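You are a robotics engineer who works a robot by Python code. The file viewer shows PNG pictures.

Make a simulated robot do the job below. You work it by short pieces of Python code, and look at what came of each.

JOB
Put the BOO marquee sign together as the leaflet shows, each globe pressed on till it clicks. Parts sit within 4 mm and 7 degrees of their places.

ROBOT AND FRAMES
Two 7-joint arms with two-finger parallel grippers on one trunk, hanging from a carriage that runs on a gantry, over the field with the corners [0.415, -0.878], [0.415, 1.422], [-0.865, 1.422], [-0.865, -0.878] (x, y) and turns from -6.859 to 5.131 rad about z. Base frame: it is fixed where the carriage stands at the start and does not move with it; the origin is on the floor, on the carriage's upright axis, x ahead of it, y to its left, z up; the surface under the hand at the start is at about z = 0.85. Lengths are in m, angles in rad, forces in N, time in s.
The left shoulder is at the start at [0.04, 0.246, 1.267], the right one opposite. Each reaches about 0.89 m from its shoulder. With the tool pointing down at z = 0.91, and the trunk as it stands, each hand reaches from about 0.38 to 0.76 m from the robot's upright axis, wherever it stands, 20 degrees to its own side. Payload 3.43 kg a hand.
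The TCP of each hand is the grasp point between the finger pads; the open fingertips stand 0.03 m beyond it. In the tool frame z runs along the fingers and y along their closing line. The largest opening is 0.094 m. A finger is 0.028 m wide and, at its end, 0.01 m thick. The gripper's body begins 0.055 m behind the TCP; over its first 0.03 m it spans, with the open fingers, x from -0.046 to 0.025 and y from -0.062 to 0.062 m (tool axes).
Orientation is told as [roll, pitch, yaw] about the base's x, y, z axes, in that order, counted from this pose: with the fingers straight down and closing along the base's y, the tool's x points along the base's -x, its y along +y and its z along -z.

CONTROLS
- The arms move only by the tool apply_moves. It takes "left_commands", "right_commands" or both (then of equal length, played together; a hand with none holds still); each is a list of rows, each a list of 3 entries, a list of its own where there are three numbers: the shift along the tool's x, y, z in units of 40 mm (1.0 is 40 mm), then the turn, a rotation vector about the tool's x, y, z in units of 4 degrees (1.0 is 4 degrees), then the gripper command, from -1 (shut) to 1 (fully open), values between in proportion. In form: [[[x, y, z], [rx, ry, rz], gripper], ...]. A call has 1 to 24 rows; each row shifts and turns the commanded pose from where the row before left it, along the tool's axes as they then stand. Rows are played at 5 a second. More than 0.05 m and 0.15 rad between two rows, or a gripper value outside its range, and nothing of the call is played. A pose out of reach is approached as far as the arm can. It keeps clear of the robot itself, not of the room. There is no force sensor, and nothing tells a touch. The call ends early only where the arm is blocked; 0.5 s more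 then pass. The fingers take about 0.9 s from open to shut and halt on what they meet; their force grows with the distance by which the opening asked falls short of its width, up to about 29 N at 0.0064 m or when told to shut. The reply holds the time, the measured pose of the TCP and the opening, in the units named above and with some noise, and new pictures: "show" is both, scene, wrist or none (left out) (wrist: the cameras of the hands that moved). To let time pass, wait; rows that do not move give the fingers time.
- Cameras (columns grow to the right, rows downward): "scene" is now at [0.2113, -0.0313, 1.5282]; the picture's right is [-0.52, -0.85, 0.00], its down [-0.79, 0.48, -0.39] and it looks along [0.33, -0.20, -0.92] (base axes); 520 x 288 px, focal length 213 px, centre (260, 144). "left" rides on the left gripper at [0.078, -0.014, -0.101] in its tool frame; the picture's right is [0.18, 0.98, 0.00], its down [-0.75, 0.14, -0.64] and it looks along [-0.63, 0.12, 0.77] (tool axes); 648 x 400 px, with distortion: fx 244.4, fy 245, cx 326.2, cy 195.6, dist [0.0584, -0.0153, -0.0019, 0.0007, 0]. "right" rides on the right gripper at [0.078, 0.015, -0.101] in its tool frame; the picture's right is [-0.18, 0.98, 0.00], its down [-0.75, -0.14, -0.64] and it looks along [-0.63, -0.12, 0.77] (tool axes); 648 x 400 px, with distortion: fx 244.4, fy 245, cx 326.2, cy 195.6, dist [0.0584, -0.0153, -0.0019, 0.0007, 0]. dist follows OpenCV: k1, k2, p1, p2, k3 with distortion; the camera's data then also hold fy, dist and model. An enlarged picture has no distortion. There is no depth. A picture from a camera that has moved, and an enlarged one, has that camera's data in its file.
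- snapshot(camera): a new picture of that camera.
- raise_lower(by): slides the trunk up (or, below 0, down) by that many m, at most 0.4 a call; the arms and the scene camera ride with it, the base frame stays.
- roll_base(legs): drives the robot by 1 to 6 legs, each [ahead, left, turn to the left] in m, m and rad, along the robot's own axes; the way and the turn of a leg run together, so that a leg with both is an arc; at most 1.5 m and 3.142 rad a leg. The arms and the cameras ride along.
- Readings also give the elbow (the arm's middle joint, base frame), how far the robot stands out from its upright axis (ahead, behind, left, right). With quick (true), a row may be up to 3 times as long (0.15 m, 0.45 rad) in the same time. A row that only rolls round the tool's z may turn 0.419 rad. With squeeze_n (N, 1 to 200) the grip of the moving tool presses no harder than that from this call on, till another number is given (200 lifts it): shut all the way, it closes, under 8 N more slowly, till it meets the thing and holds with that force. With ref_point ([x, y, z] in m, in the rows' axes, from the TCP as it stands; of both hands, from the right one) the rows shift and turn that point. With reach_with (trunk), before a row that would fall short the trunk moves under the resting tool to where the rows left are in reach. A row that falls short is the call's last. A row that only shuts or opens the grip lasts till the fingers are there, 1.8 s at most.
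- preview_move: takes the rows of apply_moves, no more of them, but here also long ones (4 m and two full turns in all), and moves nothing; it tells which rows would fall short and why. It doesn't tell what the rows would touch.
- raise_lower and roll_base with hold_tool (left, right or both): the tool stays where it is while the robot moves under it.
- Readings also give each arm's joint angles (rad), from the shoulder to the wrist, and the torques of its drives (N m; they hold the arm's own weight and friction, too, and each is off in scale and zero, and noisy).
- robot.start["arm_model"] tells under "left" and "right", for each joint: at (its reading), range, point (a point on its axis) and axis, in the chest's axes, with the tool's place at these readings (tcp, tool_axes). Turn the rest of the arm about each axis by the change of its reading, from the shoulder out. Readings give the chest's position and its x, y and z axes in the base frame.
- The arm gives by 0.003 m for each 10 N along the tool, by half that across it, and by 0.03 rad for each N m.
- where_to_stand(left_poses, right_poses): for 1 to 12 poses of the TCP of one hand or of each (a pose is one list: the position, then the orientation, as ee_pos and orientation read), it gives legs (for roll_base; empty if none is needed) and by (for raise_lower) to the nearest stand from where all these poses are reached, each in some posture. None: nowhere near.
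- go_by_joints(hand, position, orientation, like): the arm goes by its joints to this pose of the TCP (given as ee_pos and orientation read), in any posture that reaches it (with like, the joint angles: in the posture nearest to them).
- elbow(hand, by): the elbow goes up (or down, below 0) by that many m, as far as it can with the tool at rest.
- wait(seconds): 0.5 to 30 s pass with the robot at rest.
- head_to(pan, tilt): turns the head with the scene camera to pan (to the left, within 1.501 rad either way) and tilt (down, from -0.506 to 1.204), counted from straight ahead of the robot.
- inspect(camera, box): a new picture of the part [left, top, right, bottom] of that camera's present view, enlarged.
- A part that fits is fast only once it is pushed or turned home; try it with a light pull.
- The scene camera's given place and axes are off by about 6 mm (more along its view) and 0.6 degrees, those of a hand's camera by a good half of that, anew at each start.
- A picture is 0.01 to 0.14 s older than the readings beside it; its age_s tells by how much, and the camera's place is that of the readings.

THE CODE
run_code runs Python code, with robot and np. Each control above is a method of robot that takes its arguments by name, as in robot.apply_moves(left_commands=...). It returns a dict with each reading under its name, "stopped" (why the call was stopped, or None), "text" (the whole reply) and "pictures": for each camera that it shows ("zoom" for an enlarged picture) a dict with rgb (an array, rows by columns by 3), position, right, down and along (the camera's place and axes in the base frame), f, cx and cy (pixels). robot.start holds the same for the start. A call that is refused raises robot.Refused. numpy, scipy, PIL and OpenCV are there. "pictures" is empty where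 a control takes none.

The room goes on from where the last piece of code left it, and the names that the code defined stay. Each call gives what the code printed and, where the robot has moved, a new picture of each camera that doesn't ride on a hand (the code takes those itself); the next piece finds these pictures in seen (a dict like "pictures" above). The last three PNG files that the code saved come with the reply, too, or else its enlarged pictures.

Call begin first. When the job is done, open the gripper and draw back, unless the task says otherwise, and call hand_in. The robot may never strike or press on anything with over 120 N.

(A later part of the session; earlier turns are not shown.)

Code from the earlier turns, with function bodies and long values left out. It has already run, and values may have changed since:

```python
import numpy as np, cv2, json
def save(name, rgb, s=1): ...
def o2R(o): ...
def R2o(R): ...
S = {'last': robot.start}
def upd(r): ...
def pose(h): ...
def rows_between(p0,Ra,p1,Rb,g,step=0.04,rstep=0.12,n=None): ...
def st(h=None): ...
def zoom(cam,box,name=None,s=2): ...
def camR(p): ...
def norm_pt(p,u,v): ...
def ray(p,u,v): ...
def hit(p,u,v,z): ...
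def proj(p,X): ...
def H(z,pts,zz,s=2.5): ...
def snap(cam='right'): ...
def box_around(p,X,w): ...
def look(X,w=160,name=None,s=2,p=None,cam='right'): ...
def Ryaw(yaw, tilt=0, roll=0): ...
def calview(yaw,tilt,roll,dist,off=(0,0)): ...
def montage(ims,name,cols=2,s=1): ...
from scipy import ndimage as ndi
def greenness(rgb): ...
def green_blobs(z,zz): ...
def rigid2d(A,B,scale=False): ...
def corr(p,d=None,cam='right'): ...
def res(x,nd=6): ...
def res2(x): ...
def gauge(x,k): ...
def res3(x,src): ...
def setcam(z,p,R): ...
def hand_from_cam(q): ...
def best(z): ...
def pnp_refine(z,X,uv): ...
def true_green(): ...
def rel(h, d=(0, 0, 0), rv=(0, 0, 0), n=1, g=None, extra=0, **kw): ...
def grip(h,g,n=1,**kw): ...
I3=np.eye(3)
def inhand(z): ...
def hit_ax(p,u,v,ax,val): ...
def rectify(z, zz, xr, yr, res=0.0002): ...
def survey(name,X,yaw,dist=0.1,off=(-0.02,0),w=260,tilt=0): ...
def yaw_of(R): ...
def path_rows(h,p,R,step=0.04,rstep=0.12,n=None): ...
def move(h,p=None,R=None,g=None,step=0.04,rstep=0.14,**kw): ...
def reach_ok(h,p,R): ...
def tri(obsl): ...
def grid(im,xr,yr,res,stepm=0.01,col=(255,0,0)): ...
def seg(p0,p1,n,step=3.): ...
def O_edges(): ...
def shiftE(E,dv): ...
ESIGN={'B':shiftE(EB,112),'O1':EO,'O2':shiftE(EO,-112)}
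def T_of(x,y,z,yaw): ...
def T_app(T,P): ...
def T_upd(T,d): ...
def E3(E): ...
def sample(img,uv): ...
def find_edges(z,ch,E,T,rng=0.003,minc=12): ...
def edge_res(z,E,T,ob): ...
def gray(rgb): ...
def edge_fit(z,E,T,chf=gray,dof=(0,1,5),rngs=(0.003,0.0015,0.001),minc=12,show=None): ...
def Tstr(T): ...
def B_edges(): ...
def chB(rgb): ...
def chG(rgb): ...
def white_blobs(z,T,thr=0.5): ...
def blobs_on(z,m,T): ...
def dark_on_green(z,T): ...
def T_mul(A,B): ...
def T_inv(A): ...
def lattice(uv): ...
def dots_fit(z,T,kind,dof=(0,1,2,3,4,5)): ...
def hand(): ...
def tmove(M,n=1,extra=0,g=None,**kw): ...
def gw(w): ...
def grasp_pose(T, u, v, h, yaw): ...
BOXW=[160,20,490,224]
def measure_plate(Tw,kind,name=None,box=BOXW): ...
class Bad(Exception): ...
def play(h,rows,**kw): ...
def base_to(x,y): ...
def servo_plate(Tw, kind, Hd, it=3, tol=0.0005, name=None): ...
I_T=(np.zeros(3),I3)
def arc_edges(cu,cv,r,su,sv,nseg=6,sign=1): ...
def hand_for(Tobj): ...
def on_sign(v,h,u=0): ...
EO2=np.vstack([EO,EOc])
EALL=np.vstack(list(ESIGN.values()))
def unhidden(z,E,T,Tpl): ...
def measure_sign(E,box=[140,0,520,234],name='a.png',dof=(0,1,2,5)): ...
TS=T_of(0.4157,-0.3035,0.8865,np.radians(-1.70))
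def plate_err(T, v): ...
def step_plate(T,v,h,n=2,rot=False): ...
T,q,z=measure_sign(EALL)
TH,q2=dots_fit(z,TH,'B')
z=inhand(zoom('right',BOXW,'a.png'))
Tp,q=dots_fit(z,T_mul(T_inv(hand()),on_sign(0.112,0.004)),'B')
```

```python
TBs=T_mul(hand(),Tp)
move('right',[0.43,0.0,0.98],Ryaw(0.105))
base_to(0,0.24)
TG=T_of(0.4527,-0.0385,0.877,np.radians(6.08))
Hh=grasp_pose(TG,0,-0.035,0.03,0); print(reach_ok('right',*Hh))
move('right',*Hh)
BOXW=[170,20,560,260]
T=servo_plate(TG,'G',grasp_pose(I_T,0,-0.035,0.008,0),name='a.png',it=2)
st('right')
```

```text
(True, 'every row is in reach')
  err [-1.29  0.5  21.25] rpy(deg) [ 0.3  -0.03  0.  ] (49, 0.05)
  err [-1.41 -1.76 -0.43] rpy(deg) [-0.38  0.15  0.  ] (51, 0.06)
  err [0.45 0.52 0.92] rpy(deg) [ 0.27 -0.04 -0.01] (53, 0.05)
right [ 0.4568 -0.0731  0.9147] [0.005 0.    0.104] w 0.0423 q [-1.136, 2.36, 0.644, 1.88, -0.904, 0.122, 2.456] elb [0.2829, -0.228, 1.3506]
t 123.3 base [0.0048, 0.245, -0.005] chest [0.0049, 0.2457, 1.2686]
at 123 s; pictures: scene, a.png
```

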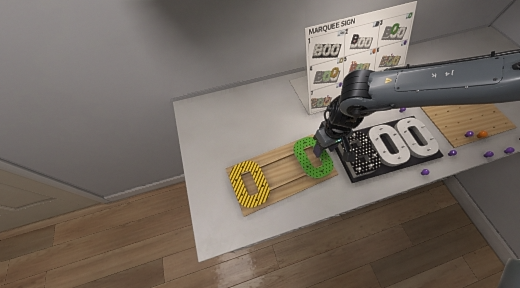

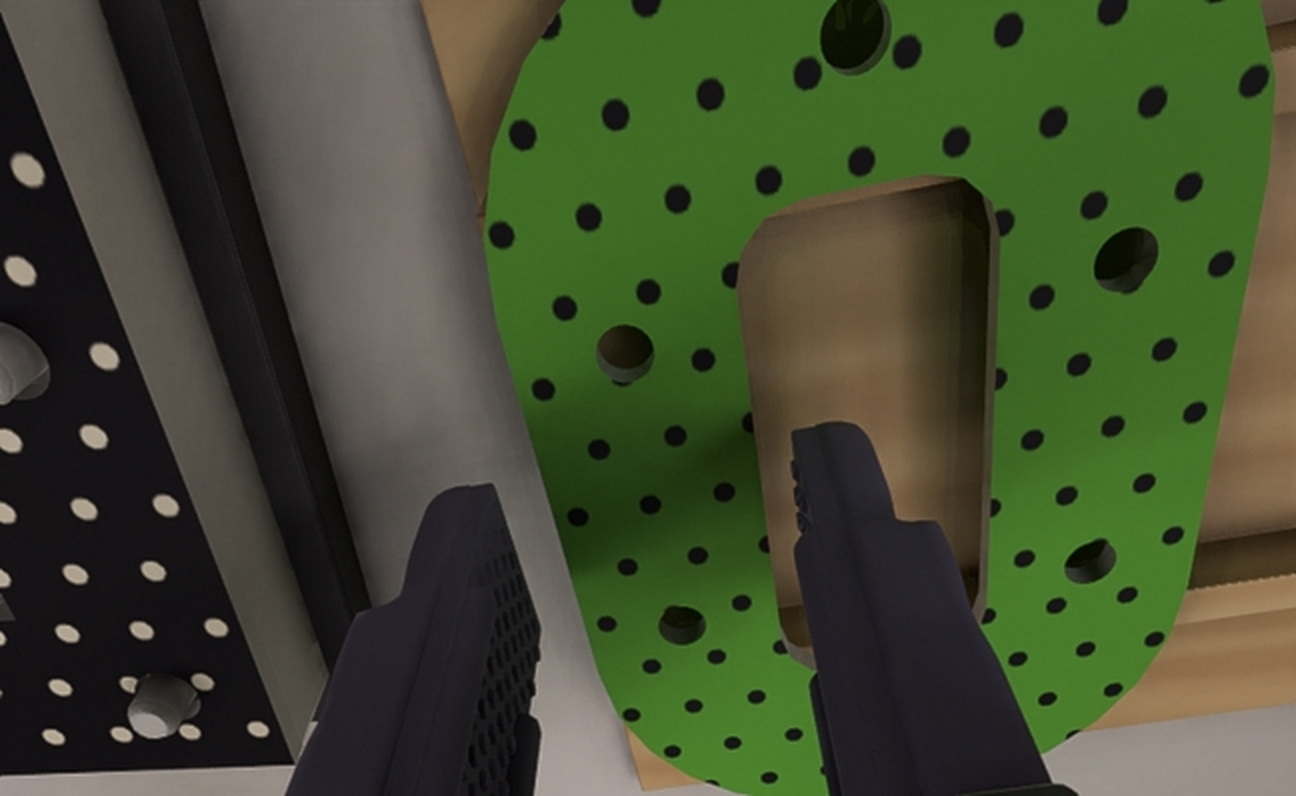

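```python
Hd=grasp_pose(I_T,0,-0.0354,-0.0067,0)
M=T_mul(T,Hd); tmove((M[0],I3),n=3)
T,q,z=measure_plate(TG,'G',box=BOXW); M=T_mul(T,Hd); print(Tstr(M),q)
if np.linalg.norm(M[0])>0.0008: tmove((M[0],I3))
r=grip('right',-1,1,squeeze_n=18); upd(robot.wait(seconds=0.5)); print(S['last']['right_gripper_width'])
T,q,z=measure_plate(TG,'G',box=BOXW); print(Tstr(T),q)
tmove((np.array([0,0,-0.012]),I3),n=3)
z=inhand(zoom('right',BOXW,'a.png')); TH,q=dots_fit(z,T,'G'); print(Tstr(TH),q,S['last']['right_gripper_width'])
```

```text
[ 1.35  1.05 -0.37] rpy(deg) [ 0.26 -0.03  0.01] (45, 0.05)
0.033
[-0.89 35.35 22.43] rpy(deg) [ 179.72    0.07 -179.98] (44, 0.05)
[-0.89 35.35 22.43] rpy(deg) [ 179.73    0.06 -179.99] (45, 0.05) 0.033
at 128 s; pictures: scene, a.png
```

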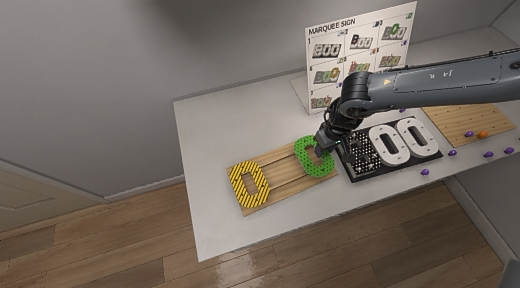

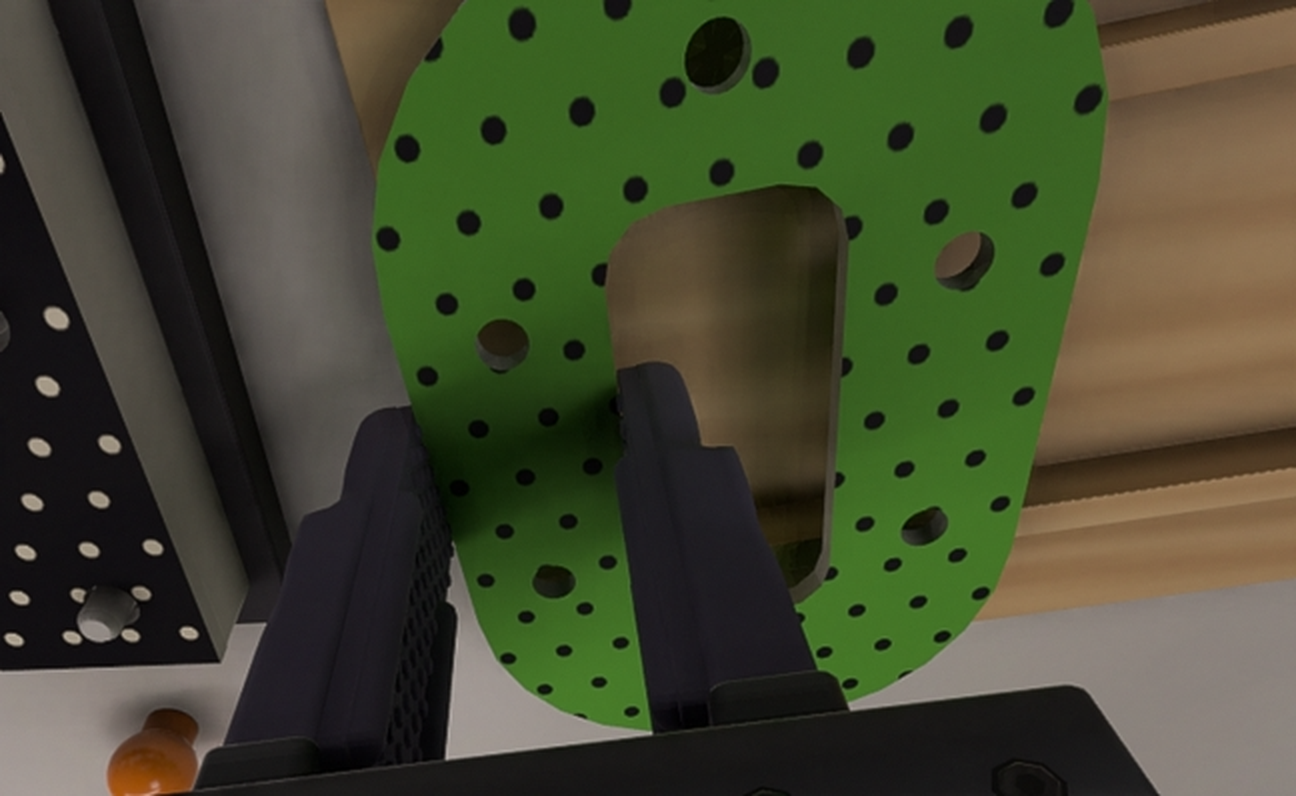

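```python
PLATE='O'
p,R=hand(); move('right',p+[0,0,0.05],R)
Hh=hand_for(on_sign(0,0.055)); print(Tstr(Hh),reach_ok('right',*Hh))
move('right',*Hh)
move('right',*hand_for(on_sign(0,0.024)),step=0.015)
BX=[40,0,480,272]
T,q,z=measure_sign(ESIGN['O2'],BX); TH,q2=dots_fit(z,TH,'G'); print(Tstr(TH),q2)
print(Tstr(T_mul(hand(),T)),q); print('plate vs letter',Tstr(plate_err(T,0)))
```

```text
[ 413.79 -338.92  963.76] rpy(deg) [179.73  -0.06 178.31] (True, 'every row is in reach')
[-0.87 35.33 22.43] rpy(deg) [ 179.67    0.06 -179.99] (44, 0.05)
[ 416.9  -302.65  885.55] rpy(deg) [-0.    0.   -2.01] (138, 212, 0.147)
plate vs letter [ 2.4   2.05 24.29] rpy(deg) [-0.05 -0.06  0.4 ]
at 131 s; pictures: scene, a.png
```

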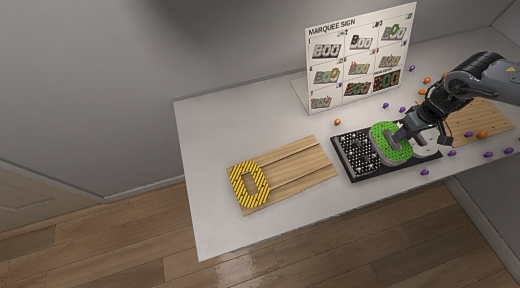

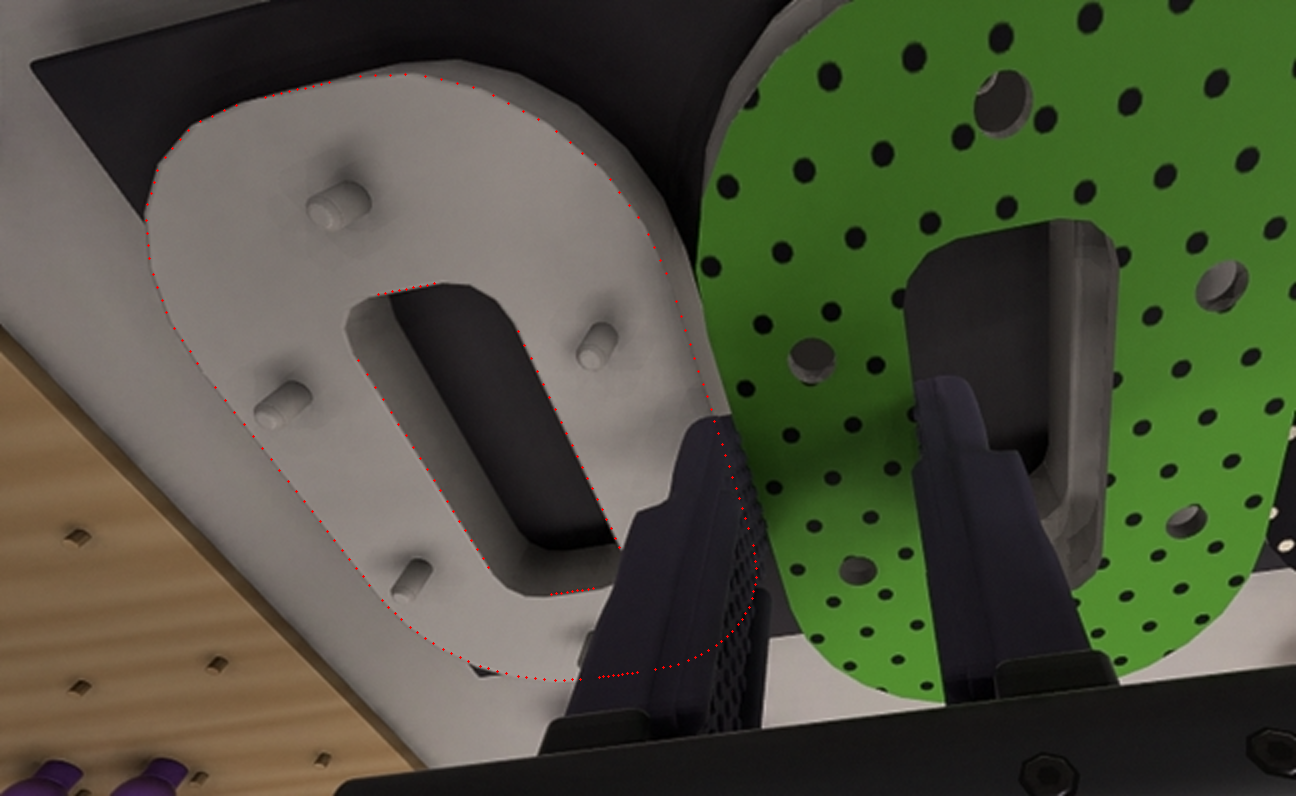

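```python
T6,q=edge_fit(z,unhidden(z,ESIGN['O2'],T,TH),T,dof=range(6),rngs=(0.0015,0.001,0.001)); print(Tstr(T_mul(hand(),T6)),q); print('plate vs letter',Tstr(plate_err(T6,0)))
TB_in_S=T_of(-0.00002,0.11245,0.005,np.radians(-0.33))
z2=inhand(zoom('right',[380,0,648,166],'a.png')); Tb,q=dots_fit(z2,T_mul(T6,TB_in_S),'B'); Tx=T_mul(Tb,T_inv(TB_in_S)); print(q,Tstr(T_mul(hand(),Tx)),'plate vs letter',Tstr(plate_err(Tx,0)))
```

```text
[ 416.68 -302.11  888.14] rpy(deg) [ 0.77 -0.06 -1.97] (150, 200, 0.056)
plate vs letter [ 2.65  1.8  21.68] rpy(deg) [-0.81  0.01  0.36]
(41, 0.05) [ 416.4  -302.18  886.87] rpy(deg) [ 0.13 -0.03 -1.79] plate vs letter [ 2.93  1.63 22.98] rpy(deg) [-0.18 -0.02  0.18]
at 131 s; pictures: a.png
```

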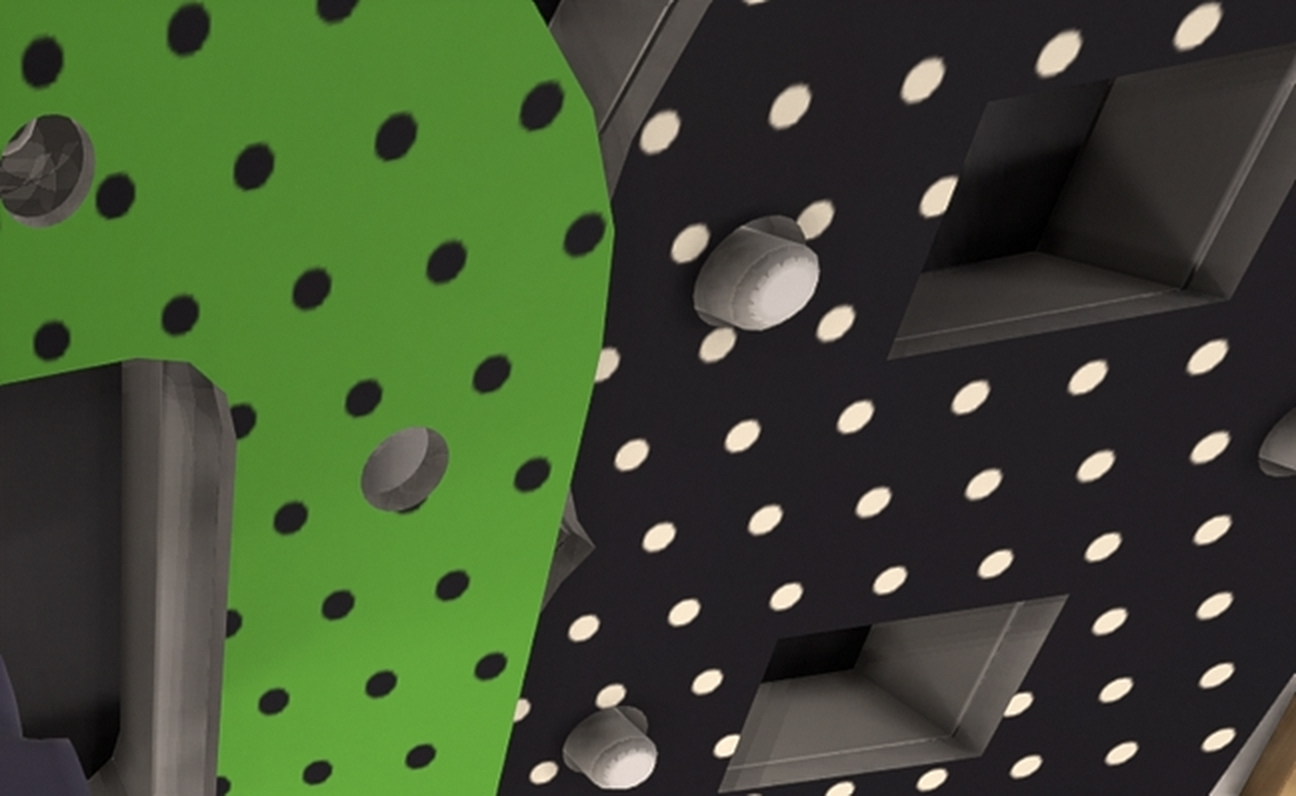

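```python
def meas_green():
    global TH
    z2=inhand(zoom('right',[300,0,648,214],'a.png')); Tb,q=dots_fit(z2,T_mul(T_mul(T_inv(hand()),TS),TB_in_S),'B')
    TH,q2=dots_fit(z2,TH,'G')
    return T_mul(Tb,T_inv(TB_in_S)),q
TS=T_of(0.4162,-0.3026,0.8866,np.radians(-1.75))
T=Tx
for k,h in enumerate((0.018,0.0165,0.012,0.0085,0.0068)):
    step_plate(T,0,h,rot=(k==0))
    T,q=meas_green(); e=plate_err(T,0)
    print(h,'plate vs letter',Tstr(e),q,'| in hand',Tstr(TH))
    if k>0 and (np.linalg.norm(e[0][:2])>0.0013 or abs(e[0][2]-h)>0.0015): print('halt'); break
```

```text
0.018 plate vs letter [ 0.38 -0.47 17.33] rpy(deg) [-0.12 -0.05 -0.3 ] (52, 0.07) | in hand [-0.91 35.37 22.4 ] rpy(deg) [179.72   0.08 179.99]
0.0165 plate vs letter [ 0.12 -0.4  17.07] rpy(deg) [-0.13 -0.03 -0.3 ] (52, 0.05) | in hand [-0.91 35.36 22.4 ] rpy(deg) [179.73   0.08 179.99]
0.012 plate vs letter [ 0.26  0.92 11.73] rpy(deg) [-0.13 -0.04 -0.3 ] (51, 0.07) | in hand [-0.91 35.36 22.4 ] rpy(deg) [179.73   0.08 179.99]
0.0085 plate vs letter [-0.73 -0.3   8.05] rpy(deg) [-0.13 -0.05 -0.29] (51, 0.05) | in hand [-0.91 35.36 22.4 ] rpy(deg) [179.73   0.08 179.99]
0.0068 plate vs letter [1.03 0.85 7.74] rpy(deg) [-0.11 -0.03 -0.31] (52, 0.05) | in hand [-0.91 35.36 22.4 ] rpy(deg) [179.73   0.07 179.99]
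halt
at 135 s; pictures: scene, a.png
```

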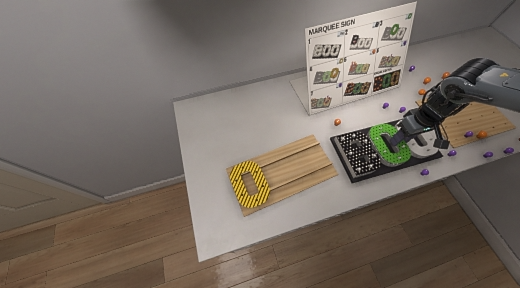

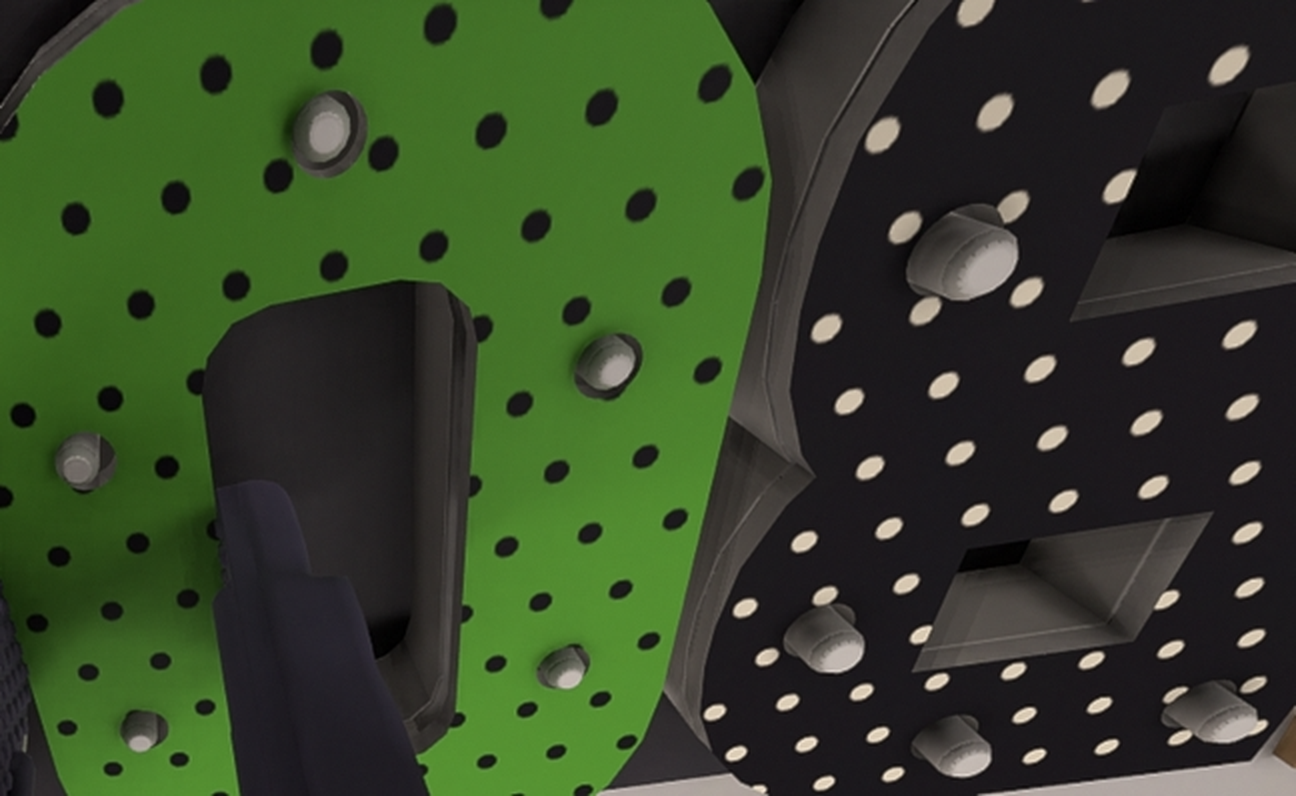

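```python
tmove((np.array([0.0003,-0.0003,0.001]),I3))
T,q=meas_green(); print(Tstr(plate_err(T,0)))
grip('right',gw(0.040),2)
T,q=meas_green(); e=plate_err(T,0); print(Tstr(e)); TG_in_S=e
tmove((np.array([0,0,-0.03]),I3),n=3)
tmove((np.array([0,0,-0.04]),I3),n=1)
z=zoom('right',[200,0,600,246],'a.png')
move('right',[0.43,-0.05,0.98],Ryaw(0.105))
base_to(0,0.48); st()
z=best(look([0.428,0.19,0.877],300,'b.png'))
```

```text
[0.68 0.71 6.51] rpy(deg) [-0.1  -0.03 -0.3 ]
[0.84 0.6  4.92] rpy(deg) [ 0.   -0.01 -0.3 ]
left [0.2997 0.9976 1.2005] [-0.004 -0.002 -0.007] w 0.094 q [0.34, 2.197, -0.208, 2.026, -1.456, 0.609, 1.887] elb [0.0015, 1.0015, 1.4665]
right [0.4231 0.1847 0.9806] [ 0.003 -0.005  0.11 ] w 0.0402 q [-0.935, 2.354, 0.632, 2.07, -0.972, 0.173, 2.585] elb [0.2545, 0.0066, 1.3995]
t 141.8 base [0.0009, 0.4749, -0.003] chest [-0.0017, 0.4788, 1.27]
at 142 s; pictures: scene, a.png, b.png
```

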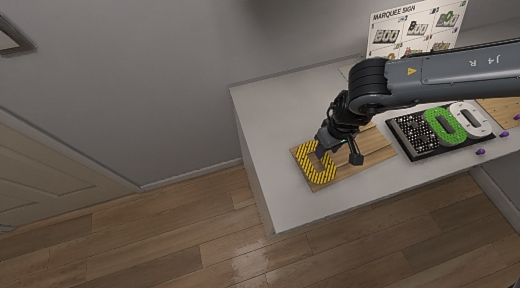

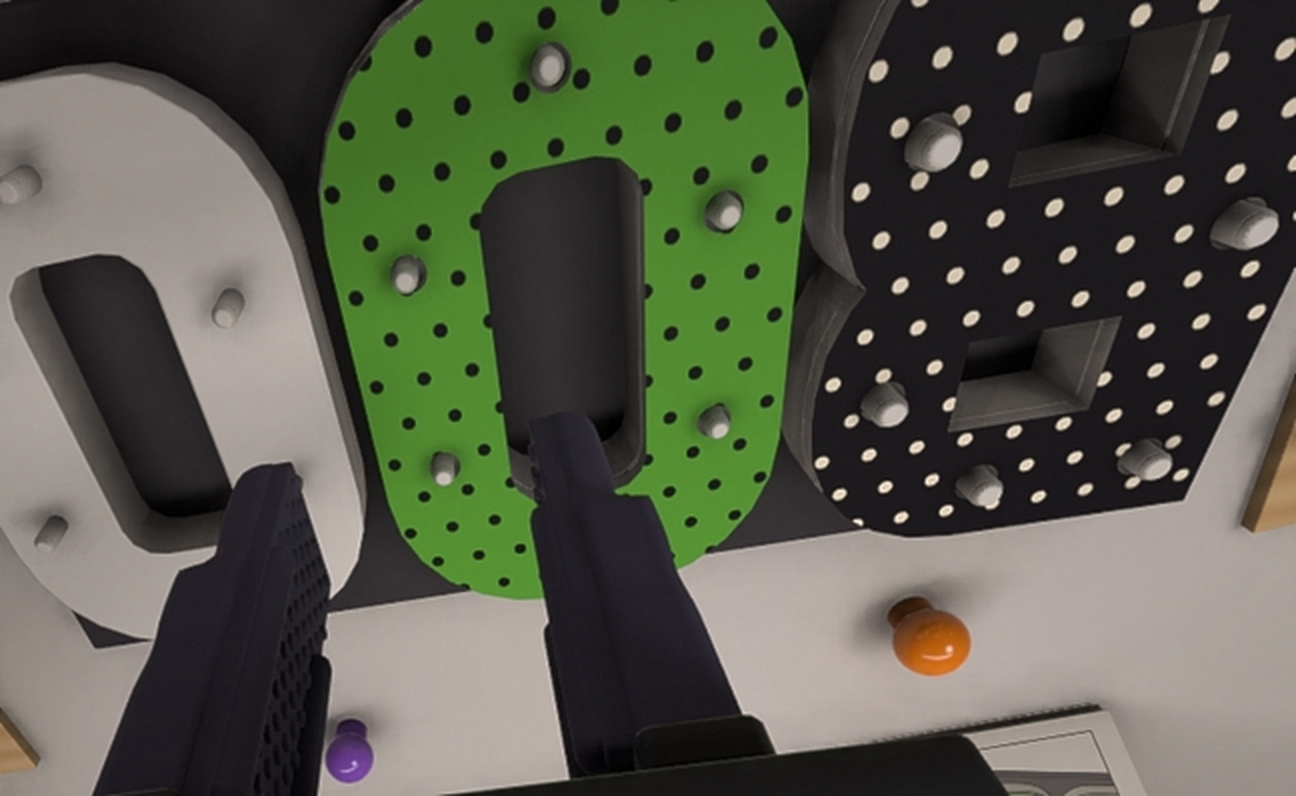

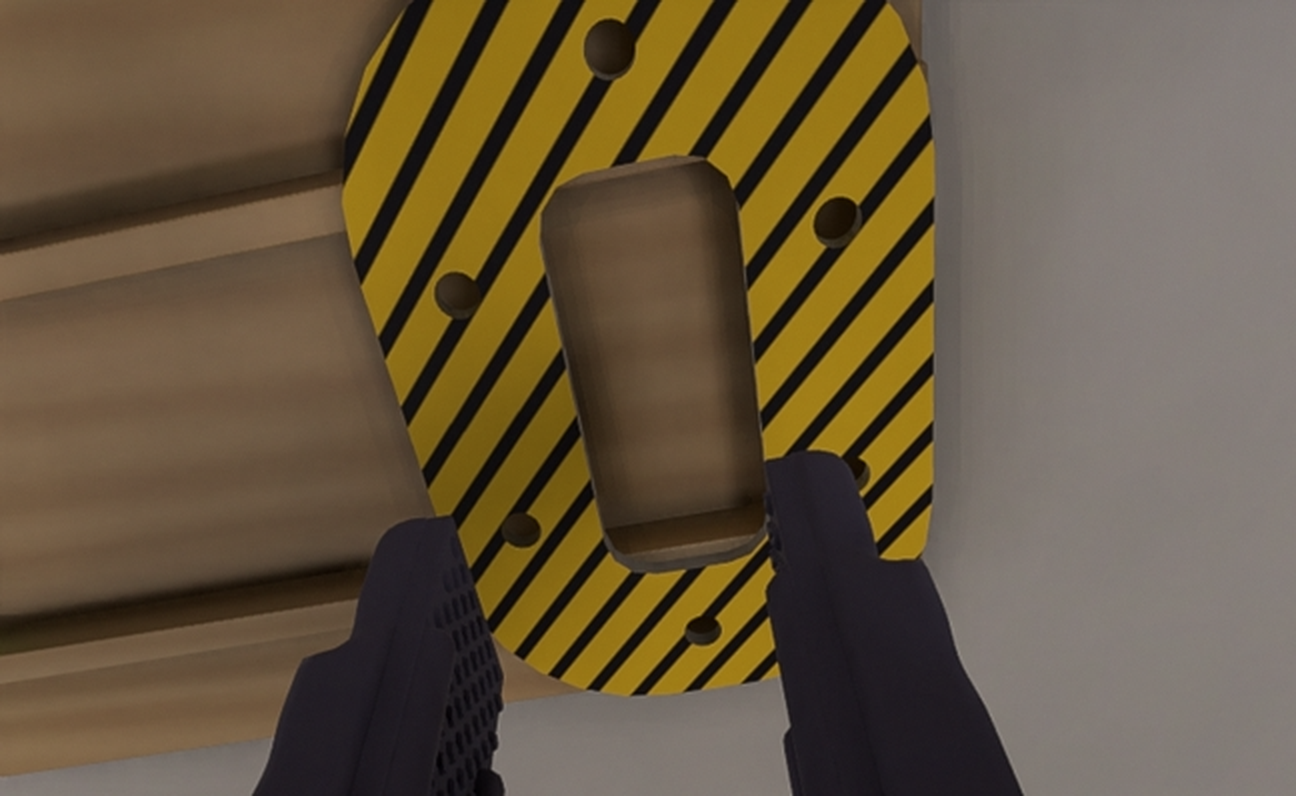

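```python
def chY(rgb):
    f=rgb.astype(float); return np.clip(f[...,1]-f[...,2],25,80)*2
OP=np.array([(58,0),(25,35),(-25,35),(-58,0),(-25,-35),(25,-35)],float)
def circ(c,r,n=12): return [(c[0]+r*np.cos(a),c[1]+r*np.sin(a),-np.cos(a),-np.sin(a)) for a in np.arange(n)*2*np.pi/n]
EY=np.vstack([EO2]+[circ(c,4.12) for c in OP])
sh=[]
TY,q=edge_fit(z,EY,T_of(0.4285,0.191,0.877,np.radians(6.05)),chY,dof=(0,1,2,5),rngs=(0.003,0.002,0.001,0.0007),show=sh); print(Tstr(TY),q)
save('a.png',sh[0])
# stripes
uu,vv=np.meshgrid(np.arange(-70,70,0.25),np.arange(-50,50,0.25),indexing='ij'); uu=uu.ravel(); vv=vv.ravel()
m=(abs(vv)>21)&(abs(vv)<49)&(abs(uu)<30)&(np.min(np.linalg.norm(np.c_[uu,vv][:,None]-OP[None],axis=2),1)>5)&(uu<15)
val=sample(chY(z['rgb']),proj(z,T_app(TY,np.c_[uu[m],vv[m],0*uu[m]]/1000))); ok=~np.isnan(val)
U,V,val=uu[m][ok],vv[m][ok],val[ok]; val=val-val.mean()
bestv=max(((abs((val*np.exp(2j*np.pi*(U*np.cos(a)+V*np.sin(a))/per)).mean()),a,per) for a in np.radians(np.arange(35,55,0.5)) for per in np.arange(8,13,0.1)))
print(bestv,np.degrees(bestv[1]))
```

```text
[428.08 192.82 877.22] rpy(deg) [0.   0.   6.03] (151, 284, 0.056)
(np.float64(28.803415404605307), np.float64(0.7853981633974483), np.float64(9.899999999999993)) 45.0
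at 142 s; pictures: a.png
```

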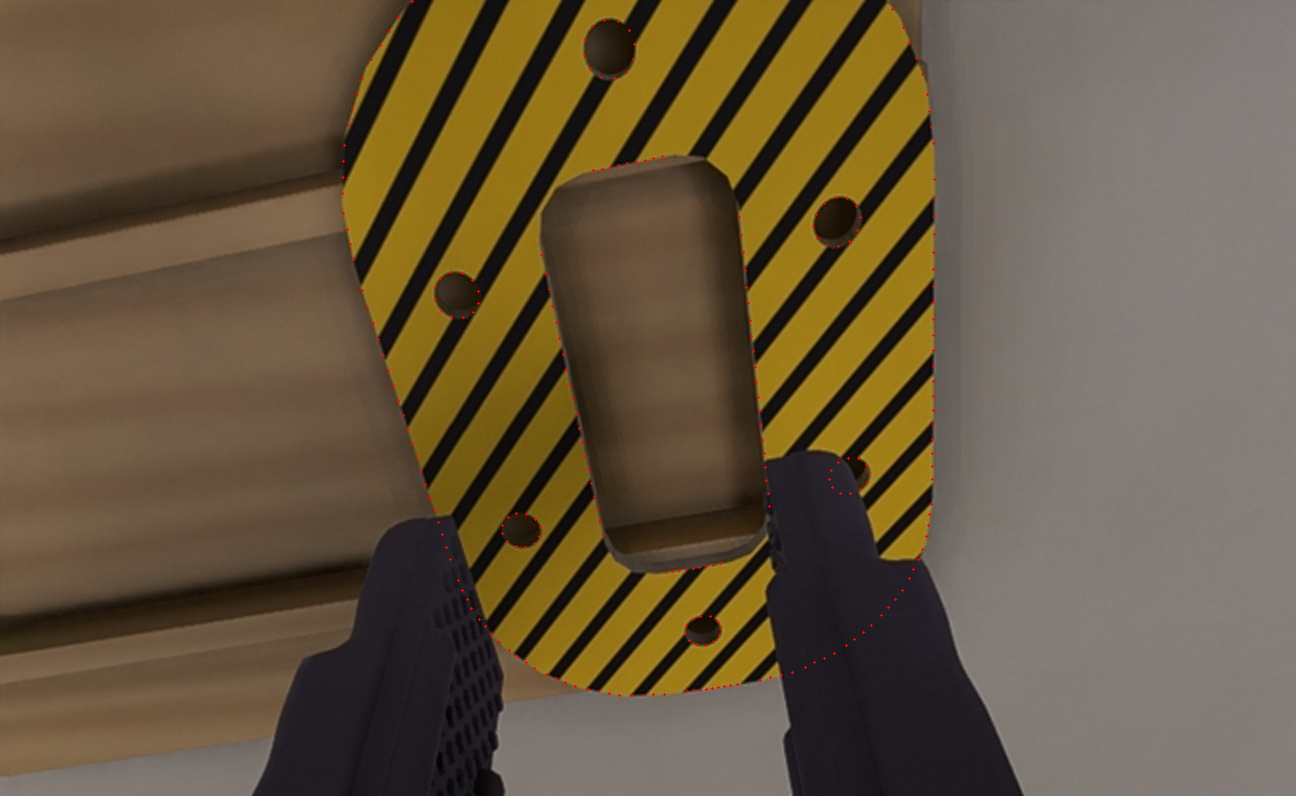

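```python
ph=np.angle((-val*np.exp(2j*np.pi*(U+V)/14)).mean())/2/np.pi*14; frac=(val<0.5*(val.max()+val.min())).mean(); print('phase',ph,'width in u+v',frac*14)
def in_O(u,v,mg):
    outer=np.hypot(np.maximum(abs(u)-33,0),np.maximum(abs(v)-10,0))<42-mg
    inner=(abs(u)<41+mg)&(abs(v)<18+mg)
    return outer&~inner&(np.min(np.linalg.norm(np.c_[u,v][:,None]-OP[None],axis=2),1)>4.2+mg)
ES=[];hw=frac*7;s2_=np.sqrt(.5)
for k in range(-9,10):
    for sg in (1,-1):
        t=np.arange(-80,80,3.); c_=(ph+14*k+sg*hw)/2; u=c_+t; v=c_-t; m=in_O(u,v,2)
        ES+=[(a,b,-sg*s2_,-sg*s2_) for a,b in zip(u[m],v[m])]
ES=np.array(ES)
dist=abs((EY[:,0]+EY[:,1]-ph+7)%14-7); EYo=EY[dist>hw+1.2]
EYall=np.vstack([EYo,EYo,ES])
def yellow_fit(z,T,show=None):
    T,q=edge_fit(z,EYo,T,chY,dof=(0,1,2,5),rngs=(0.003,0.0015))
    return edge_fit(z,EYall,T,chY,dof=range(6),rngs=(0.0012,0.0008),show=show)
T,q=yellow_fit(z,TY); print(Tstr(T),q)
_dots_fit=dots_fit
def dots_fit(z,T,kind,**kw):
    return yellow_fit(z,T) if kind=='Y' else _dots_fit(z,T,kind,**kw)
Hh=grasp_pose(TY,0,-0.0354,0.03,0); print(reach_ok('right',*Hh))
move('right',*Hh,g=gw(0.044))
T=servo_plate(TY,'Y',grasp_pose(I_T,0,-0.0354,0.008,0),name='a.png',it=1)
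```

```text
phase -0.05399138386652334 width in u+v 4.627303497555472
[428.12 192.81 877.14] rpy(deg) [ 0.08 -0.01  6.03] (580, 707, 0.053)
(True, 'every row is in reach')
  err [ 0.95  1.92 22.25] rpy(deg) [-0.47 -0.21  0.24] (533, 707, 0.05)
  err [-0.15 -0.94  0.3 ] rpy(deg) [ 0.   -0.   -0.23] (543, 707, 0.05)
at 144 s; pictures: scene, a.png
```

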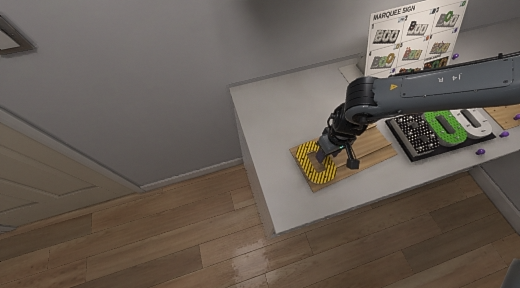

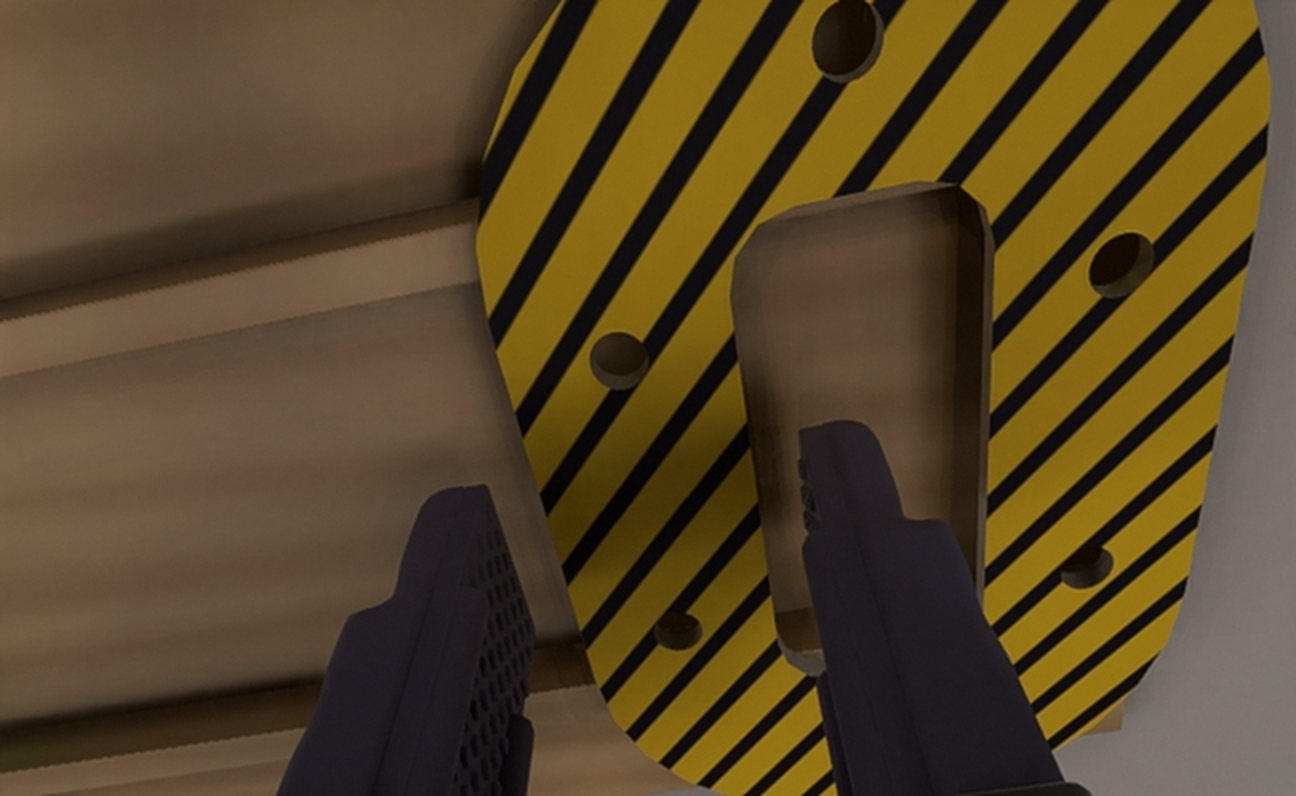

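```python
Hd=grasp_pose(I_T,0,-0.0354,-0.0067,0)
M=T_mul(T,Hd); tmove((M[0],I3),n=3)
T,q,z=measure_plate(TY,'Y',box=BOXW); M=T_mul(T,Hd); print(Tstr(M),q)
if np.linalg.norm(M[0])>0.0012: tmove((M[0]*0.7,I3))
r=grip('right',-1,1,squeeze_n=18); upd(robot.wait(seconds=0.5)); print(S['last']['right_gripper_width'])
T,q,z=measure_plate(TY,'Y',box=BOXW); print(Tstr(T),q)
tmove((np.array([0,0,-0.012]),I3),n=3)
z=inhand(zoom('right',BOXW)); TH,q=dots_fit(z,T,'Y'); print(Tstr(TH),q,S['last']['right_gripper_width'])
assert abs(TH[0][2]-T[0][2])<0.001
p,R=hand(); move('right',p+[0,0,0.07],R)
move('right',[0.42,0.05,0.985],Ryaw(-0.03))
base_to(0,0.05); st()
z=inhand(zoom('right',BOXW,'a.png')); TH,q=dots_fit(z,TH,'Y'); print(Tstr(TH),q)
```

```text
[-0.03  0.22  0.1 ] rpy(deg) [ 0.03  0.03 -0.26] (547, 707, 0.056)
0.0333
[-0.17 35.37 21.72] rpy(deg) [179.95  -0.01 179.79] (514, 707, 0.051)
[-0.18 35.37 21.72] rpy(deg) [179.96  -0.04 179.78] (508, 707, 0.051) 0.0332
left [0.2981 0.5698 1.1999] [-0.001 -0.003 -0.001] w 0.094 q [0.339, 2.197, -0.208, 2.026, -1.456, 0.609, 1.887] elb [0.0068, 0.576, 1.4624]
right [ 0.4238 -0.3768  0.9848] [ 0.005 -0.001 -0.027] w 0.0332 q [-0.761, 2.103, 0.412, 1.927, -1.044, 0.215, 2.318] elb [0.1867, -0.4824, 1.3816]
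t 152.2 base [0.0031, 0.0487, -0.003] chest [-0.0009, 0.0481, 1.2703]
[-0.21 35.34 21.6 ] rpy(deg) [-179.91    0.08  179.84] (426, 707, 0.131)
at 152 s; pictures: scene, a.png
```

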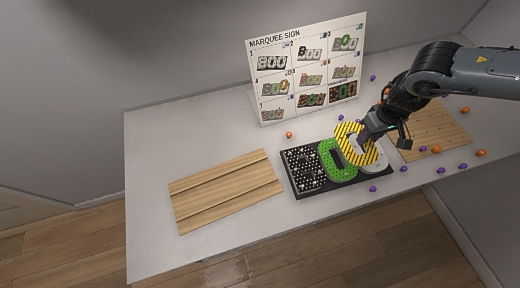

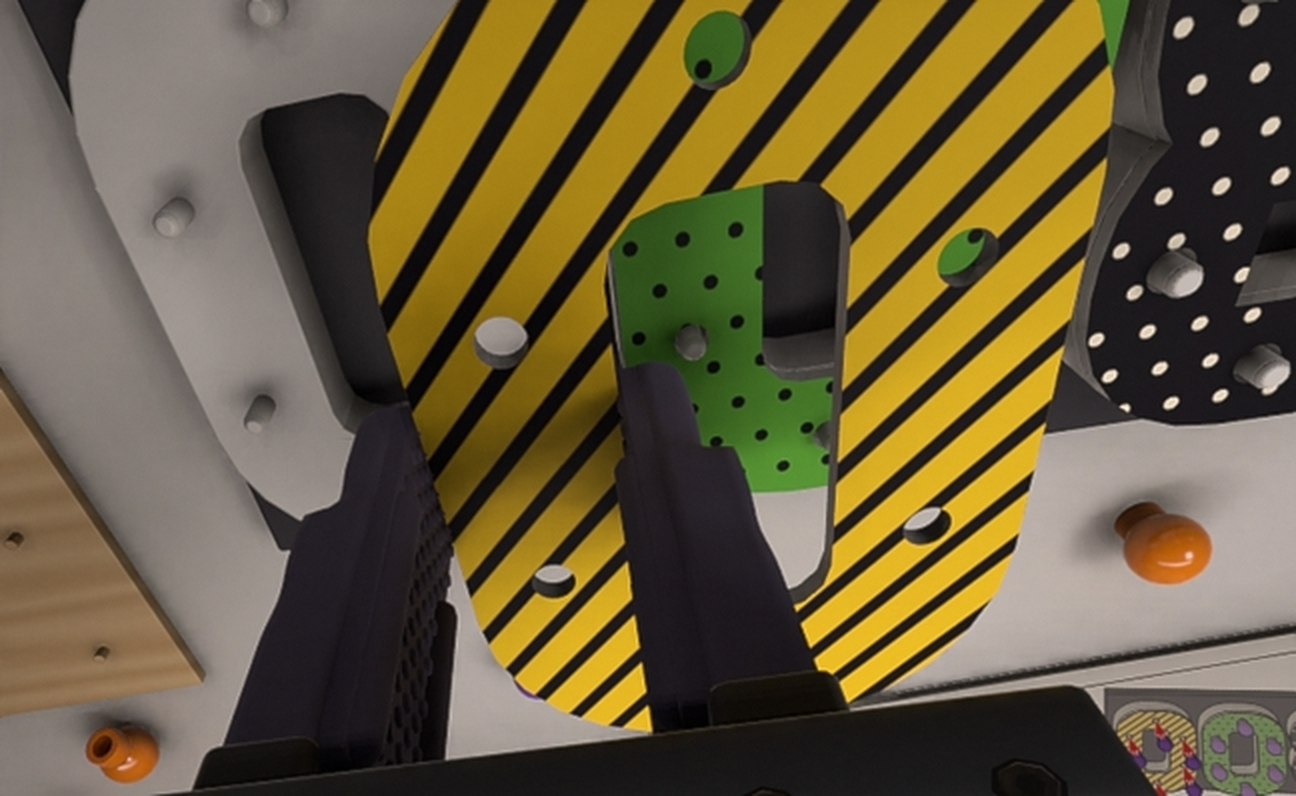

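```python
def chY(rgb):
    f=rgb.astype(float); y=f[...,1]-f[...,2]; loc=np.maximum(cv2.GaussianBlur(ndi.maximum_filter(y,21),(0,0),4),60)
    return np.clip(y/loc,0.28,0.72)*250
def meas_yellow():
    global TH
    z=inhand(zoom('right',BOXW)); TH,q2=dots_fit(z,TH,'Y')
    z2=inhand(zoom('right',[300,0,648,214],'a.png')); Tb,q=dots_fit(z2,T_mul(T_mul(T_inv(hand()),TS),TG_in_S),'G')
    return T_mul(Tb,T_inv(TG_in_S)),(q,q2)
move('right',*hand_for(on_sign(-0.112,0.05)))
move('right',*hand_for(on_sign(-0.112,0.026)),step=0.015)
T,q=meas_yellow(); print(Tstr(T_mul(hand(),T)),q,'plate vs letter',Tstr(plate_err(T,-0.112)))
for k,h in enumerate((0.018,0.0165)):
    step_plate(T,-0.112,h,rot=(k==0))
    T,q=meas_yellow(); e=plate_err(T,-0.112)
    print(h,'plate vs letter',Tstr(e),q,'| in hand',Tstr(TH))
```

```text
[ 415.75 -303.28  887.7 ] rpy(deg) [ 0.08 -0.09 -1.65] ((40, 0.05), (529, 707, 0.099)) plate vs letter [ 1.22 -0.62 25.12] rpy(deg) [-0.07  0.19 -0.01]
0.018 plate vs letter [-0.44 -0.36 17.46] rpy(deg) [-0.16 -0.09  0.33] ((40, 0.04), (539, 707, 0.093)) | in hand [-0.13 35.39 21.64] rpy(deg) [179.98  -0.08 179.79]
0.0165 plate vs letter [-0.51 -0.17 16.71] rpy(deg) [-0.17 -0.1   0.3 ] ((41, 0.04), (537, 707, 0.095)) | in hand [-0.14 35.39 21.64] rpy(deg) [179.98  -0.08 179.79]
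at 156 s; pictures: scene, a.png
```

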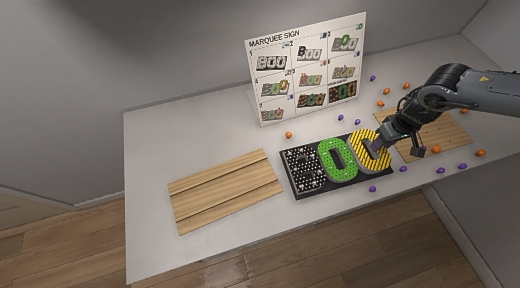

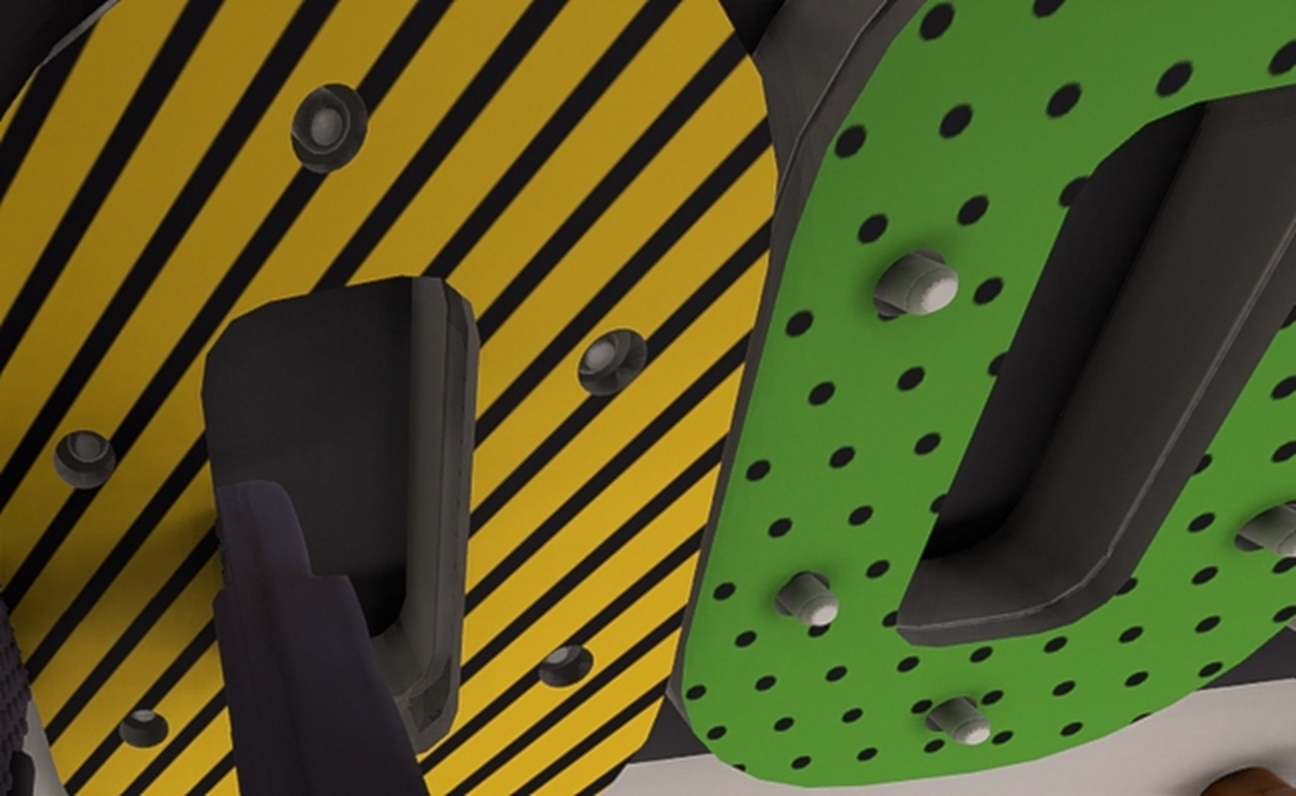

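```python
ok=True
for h in (0.012,0.009,0.007):
    tmove((np.array([0,0,e[0][2]-h]),I3),n=2)
    T,q=meas_yellow(); e=plate_err(T,-0.112)
    print(h,'plate vs letter',Tstr(e),q,'| in hand',Tstr(TH))
    if np.linalg.norm(e[0][:2])>0.0016 or abs(e[0][2]-h)>0.0015: print('halt'); ok=False; break
if ok:
    grip('right',gw(0.042),2)
    T,q=meas_yellow(); e=plate_err(T,-0.112); print(Tstr(e)); TY_in_S=T_mul((np.array([0,-0.112,0]),I3),e)
    tmove((np.array([0,0,-0.03]),I3),n=3)
    tmove((np.array([0,0,-0.04]),I3),n=1)
    z=zoom('right',[200,0,600,246],'b.png')
```

```text
0.012 plate vs letter [-0.23 -0.05 11.84] rpy(deg) [-0.17 -0.12  0.32] ((41, 0.06), (537, 707, 0.095)) | in hand [-0.13 35.39 21.62] rpy(deg) [179.96  -0.08 179.8 ]
0.009 plate vs letter [0.66 0.34 9.03] rpy(deg) [-0.17 -0.09  0.3 ] ((39, 0.06), (535, 707, 0.095)) | in hand [-0.13 35.37 21.59] rpy(deg) [179.96  -0.1  179.8 ]
0.007 plate vs letter [0.44 0.33 7.23] rpy(deg) [-0.2  -0.1   0.29] ((38, 0.07), (527, 707, 0.099)) | in hand [-0.12 35.37 21.58] rpy(deg) [179.95  -0.09 179.8 ]
[0.53 0.22 4.77] rpy(deg) [ 0.01 -0.04  0.26]
at 161 s; pictures: scene, a.png, b.png
```

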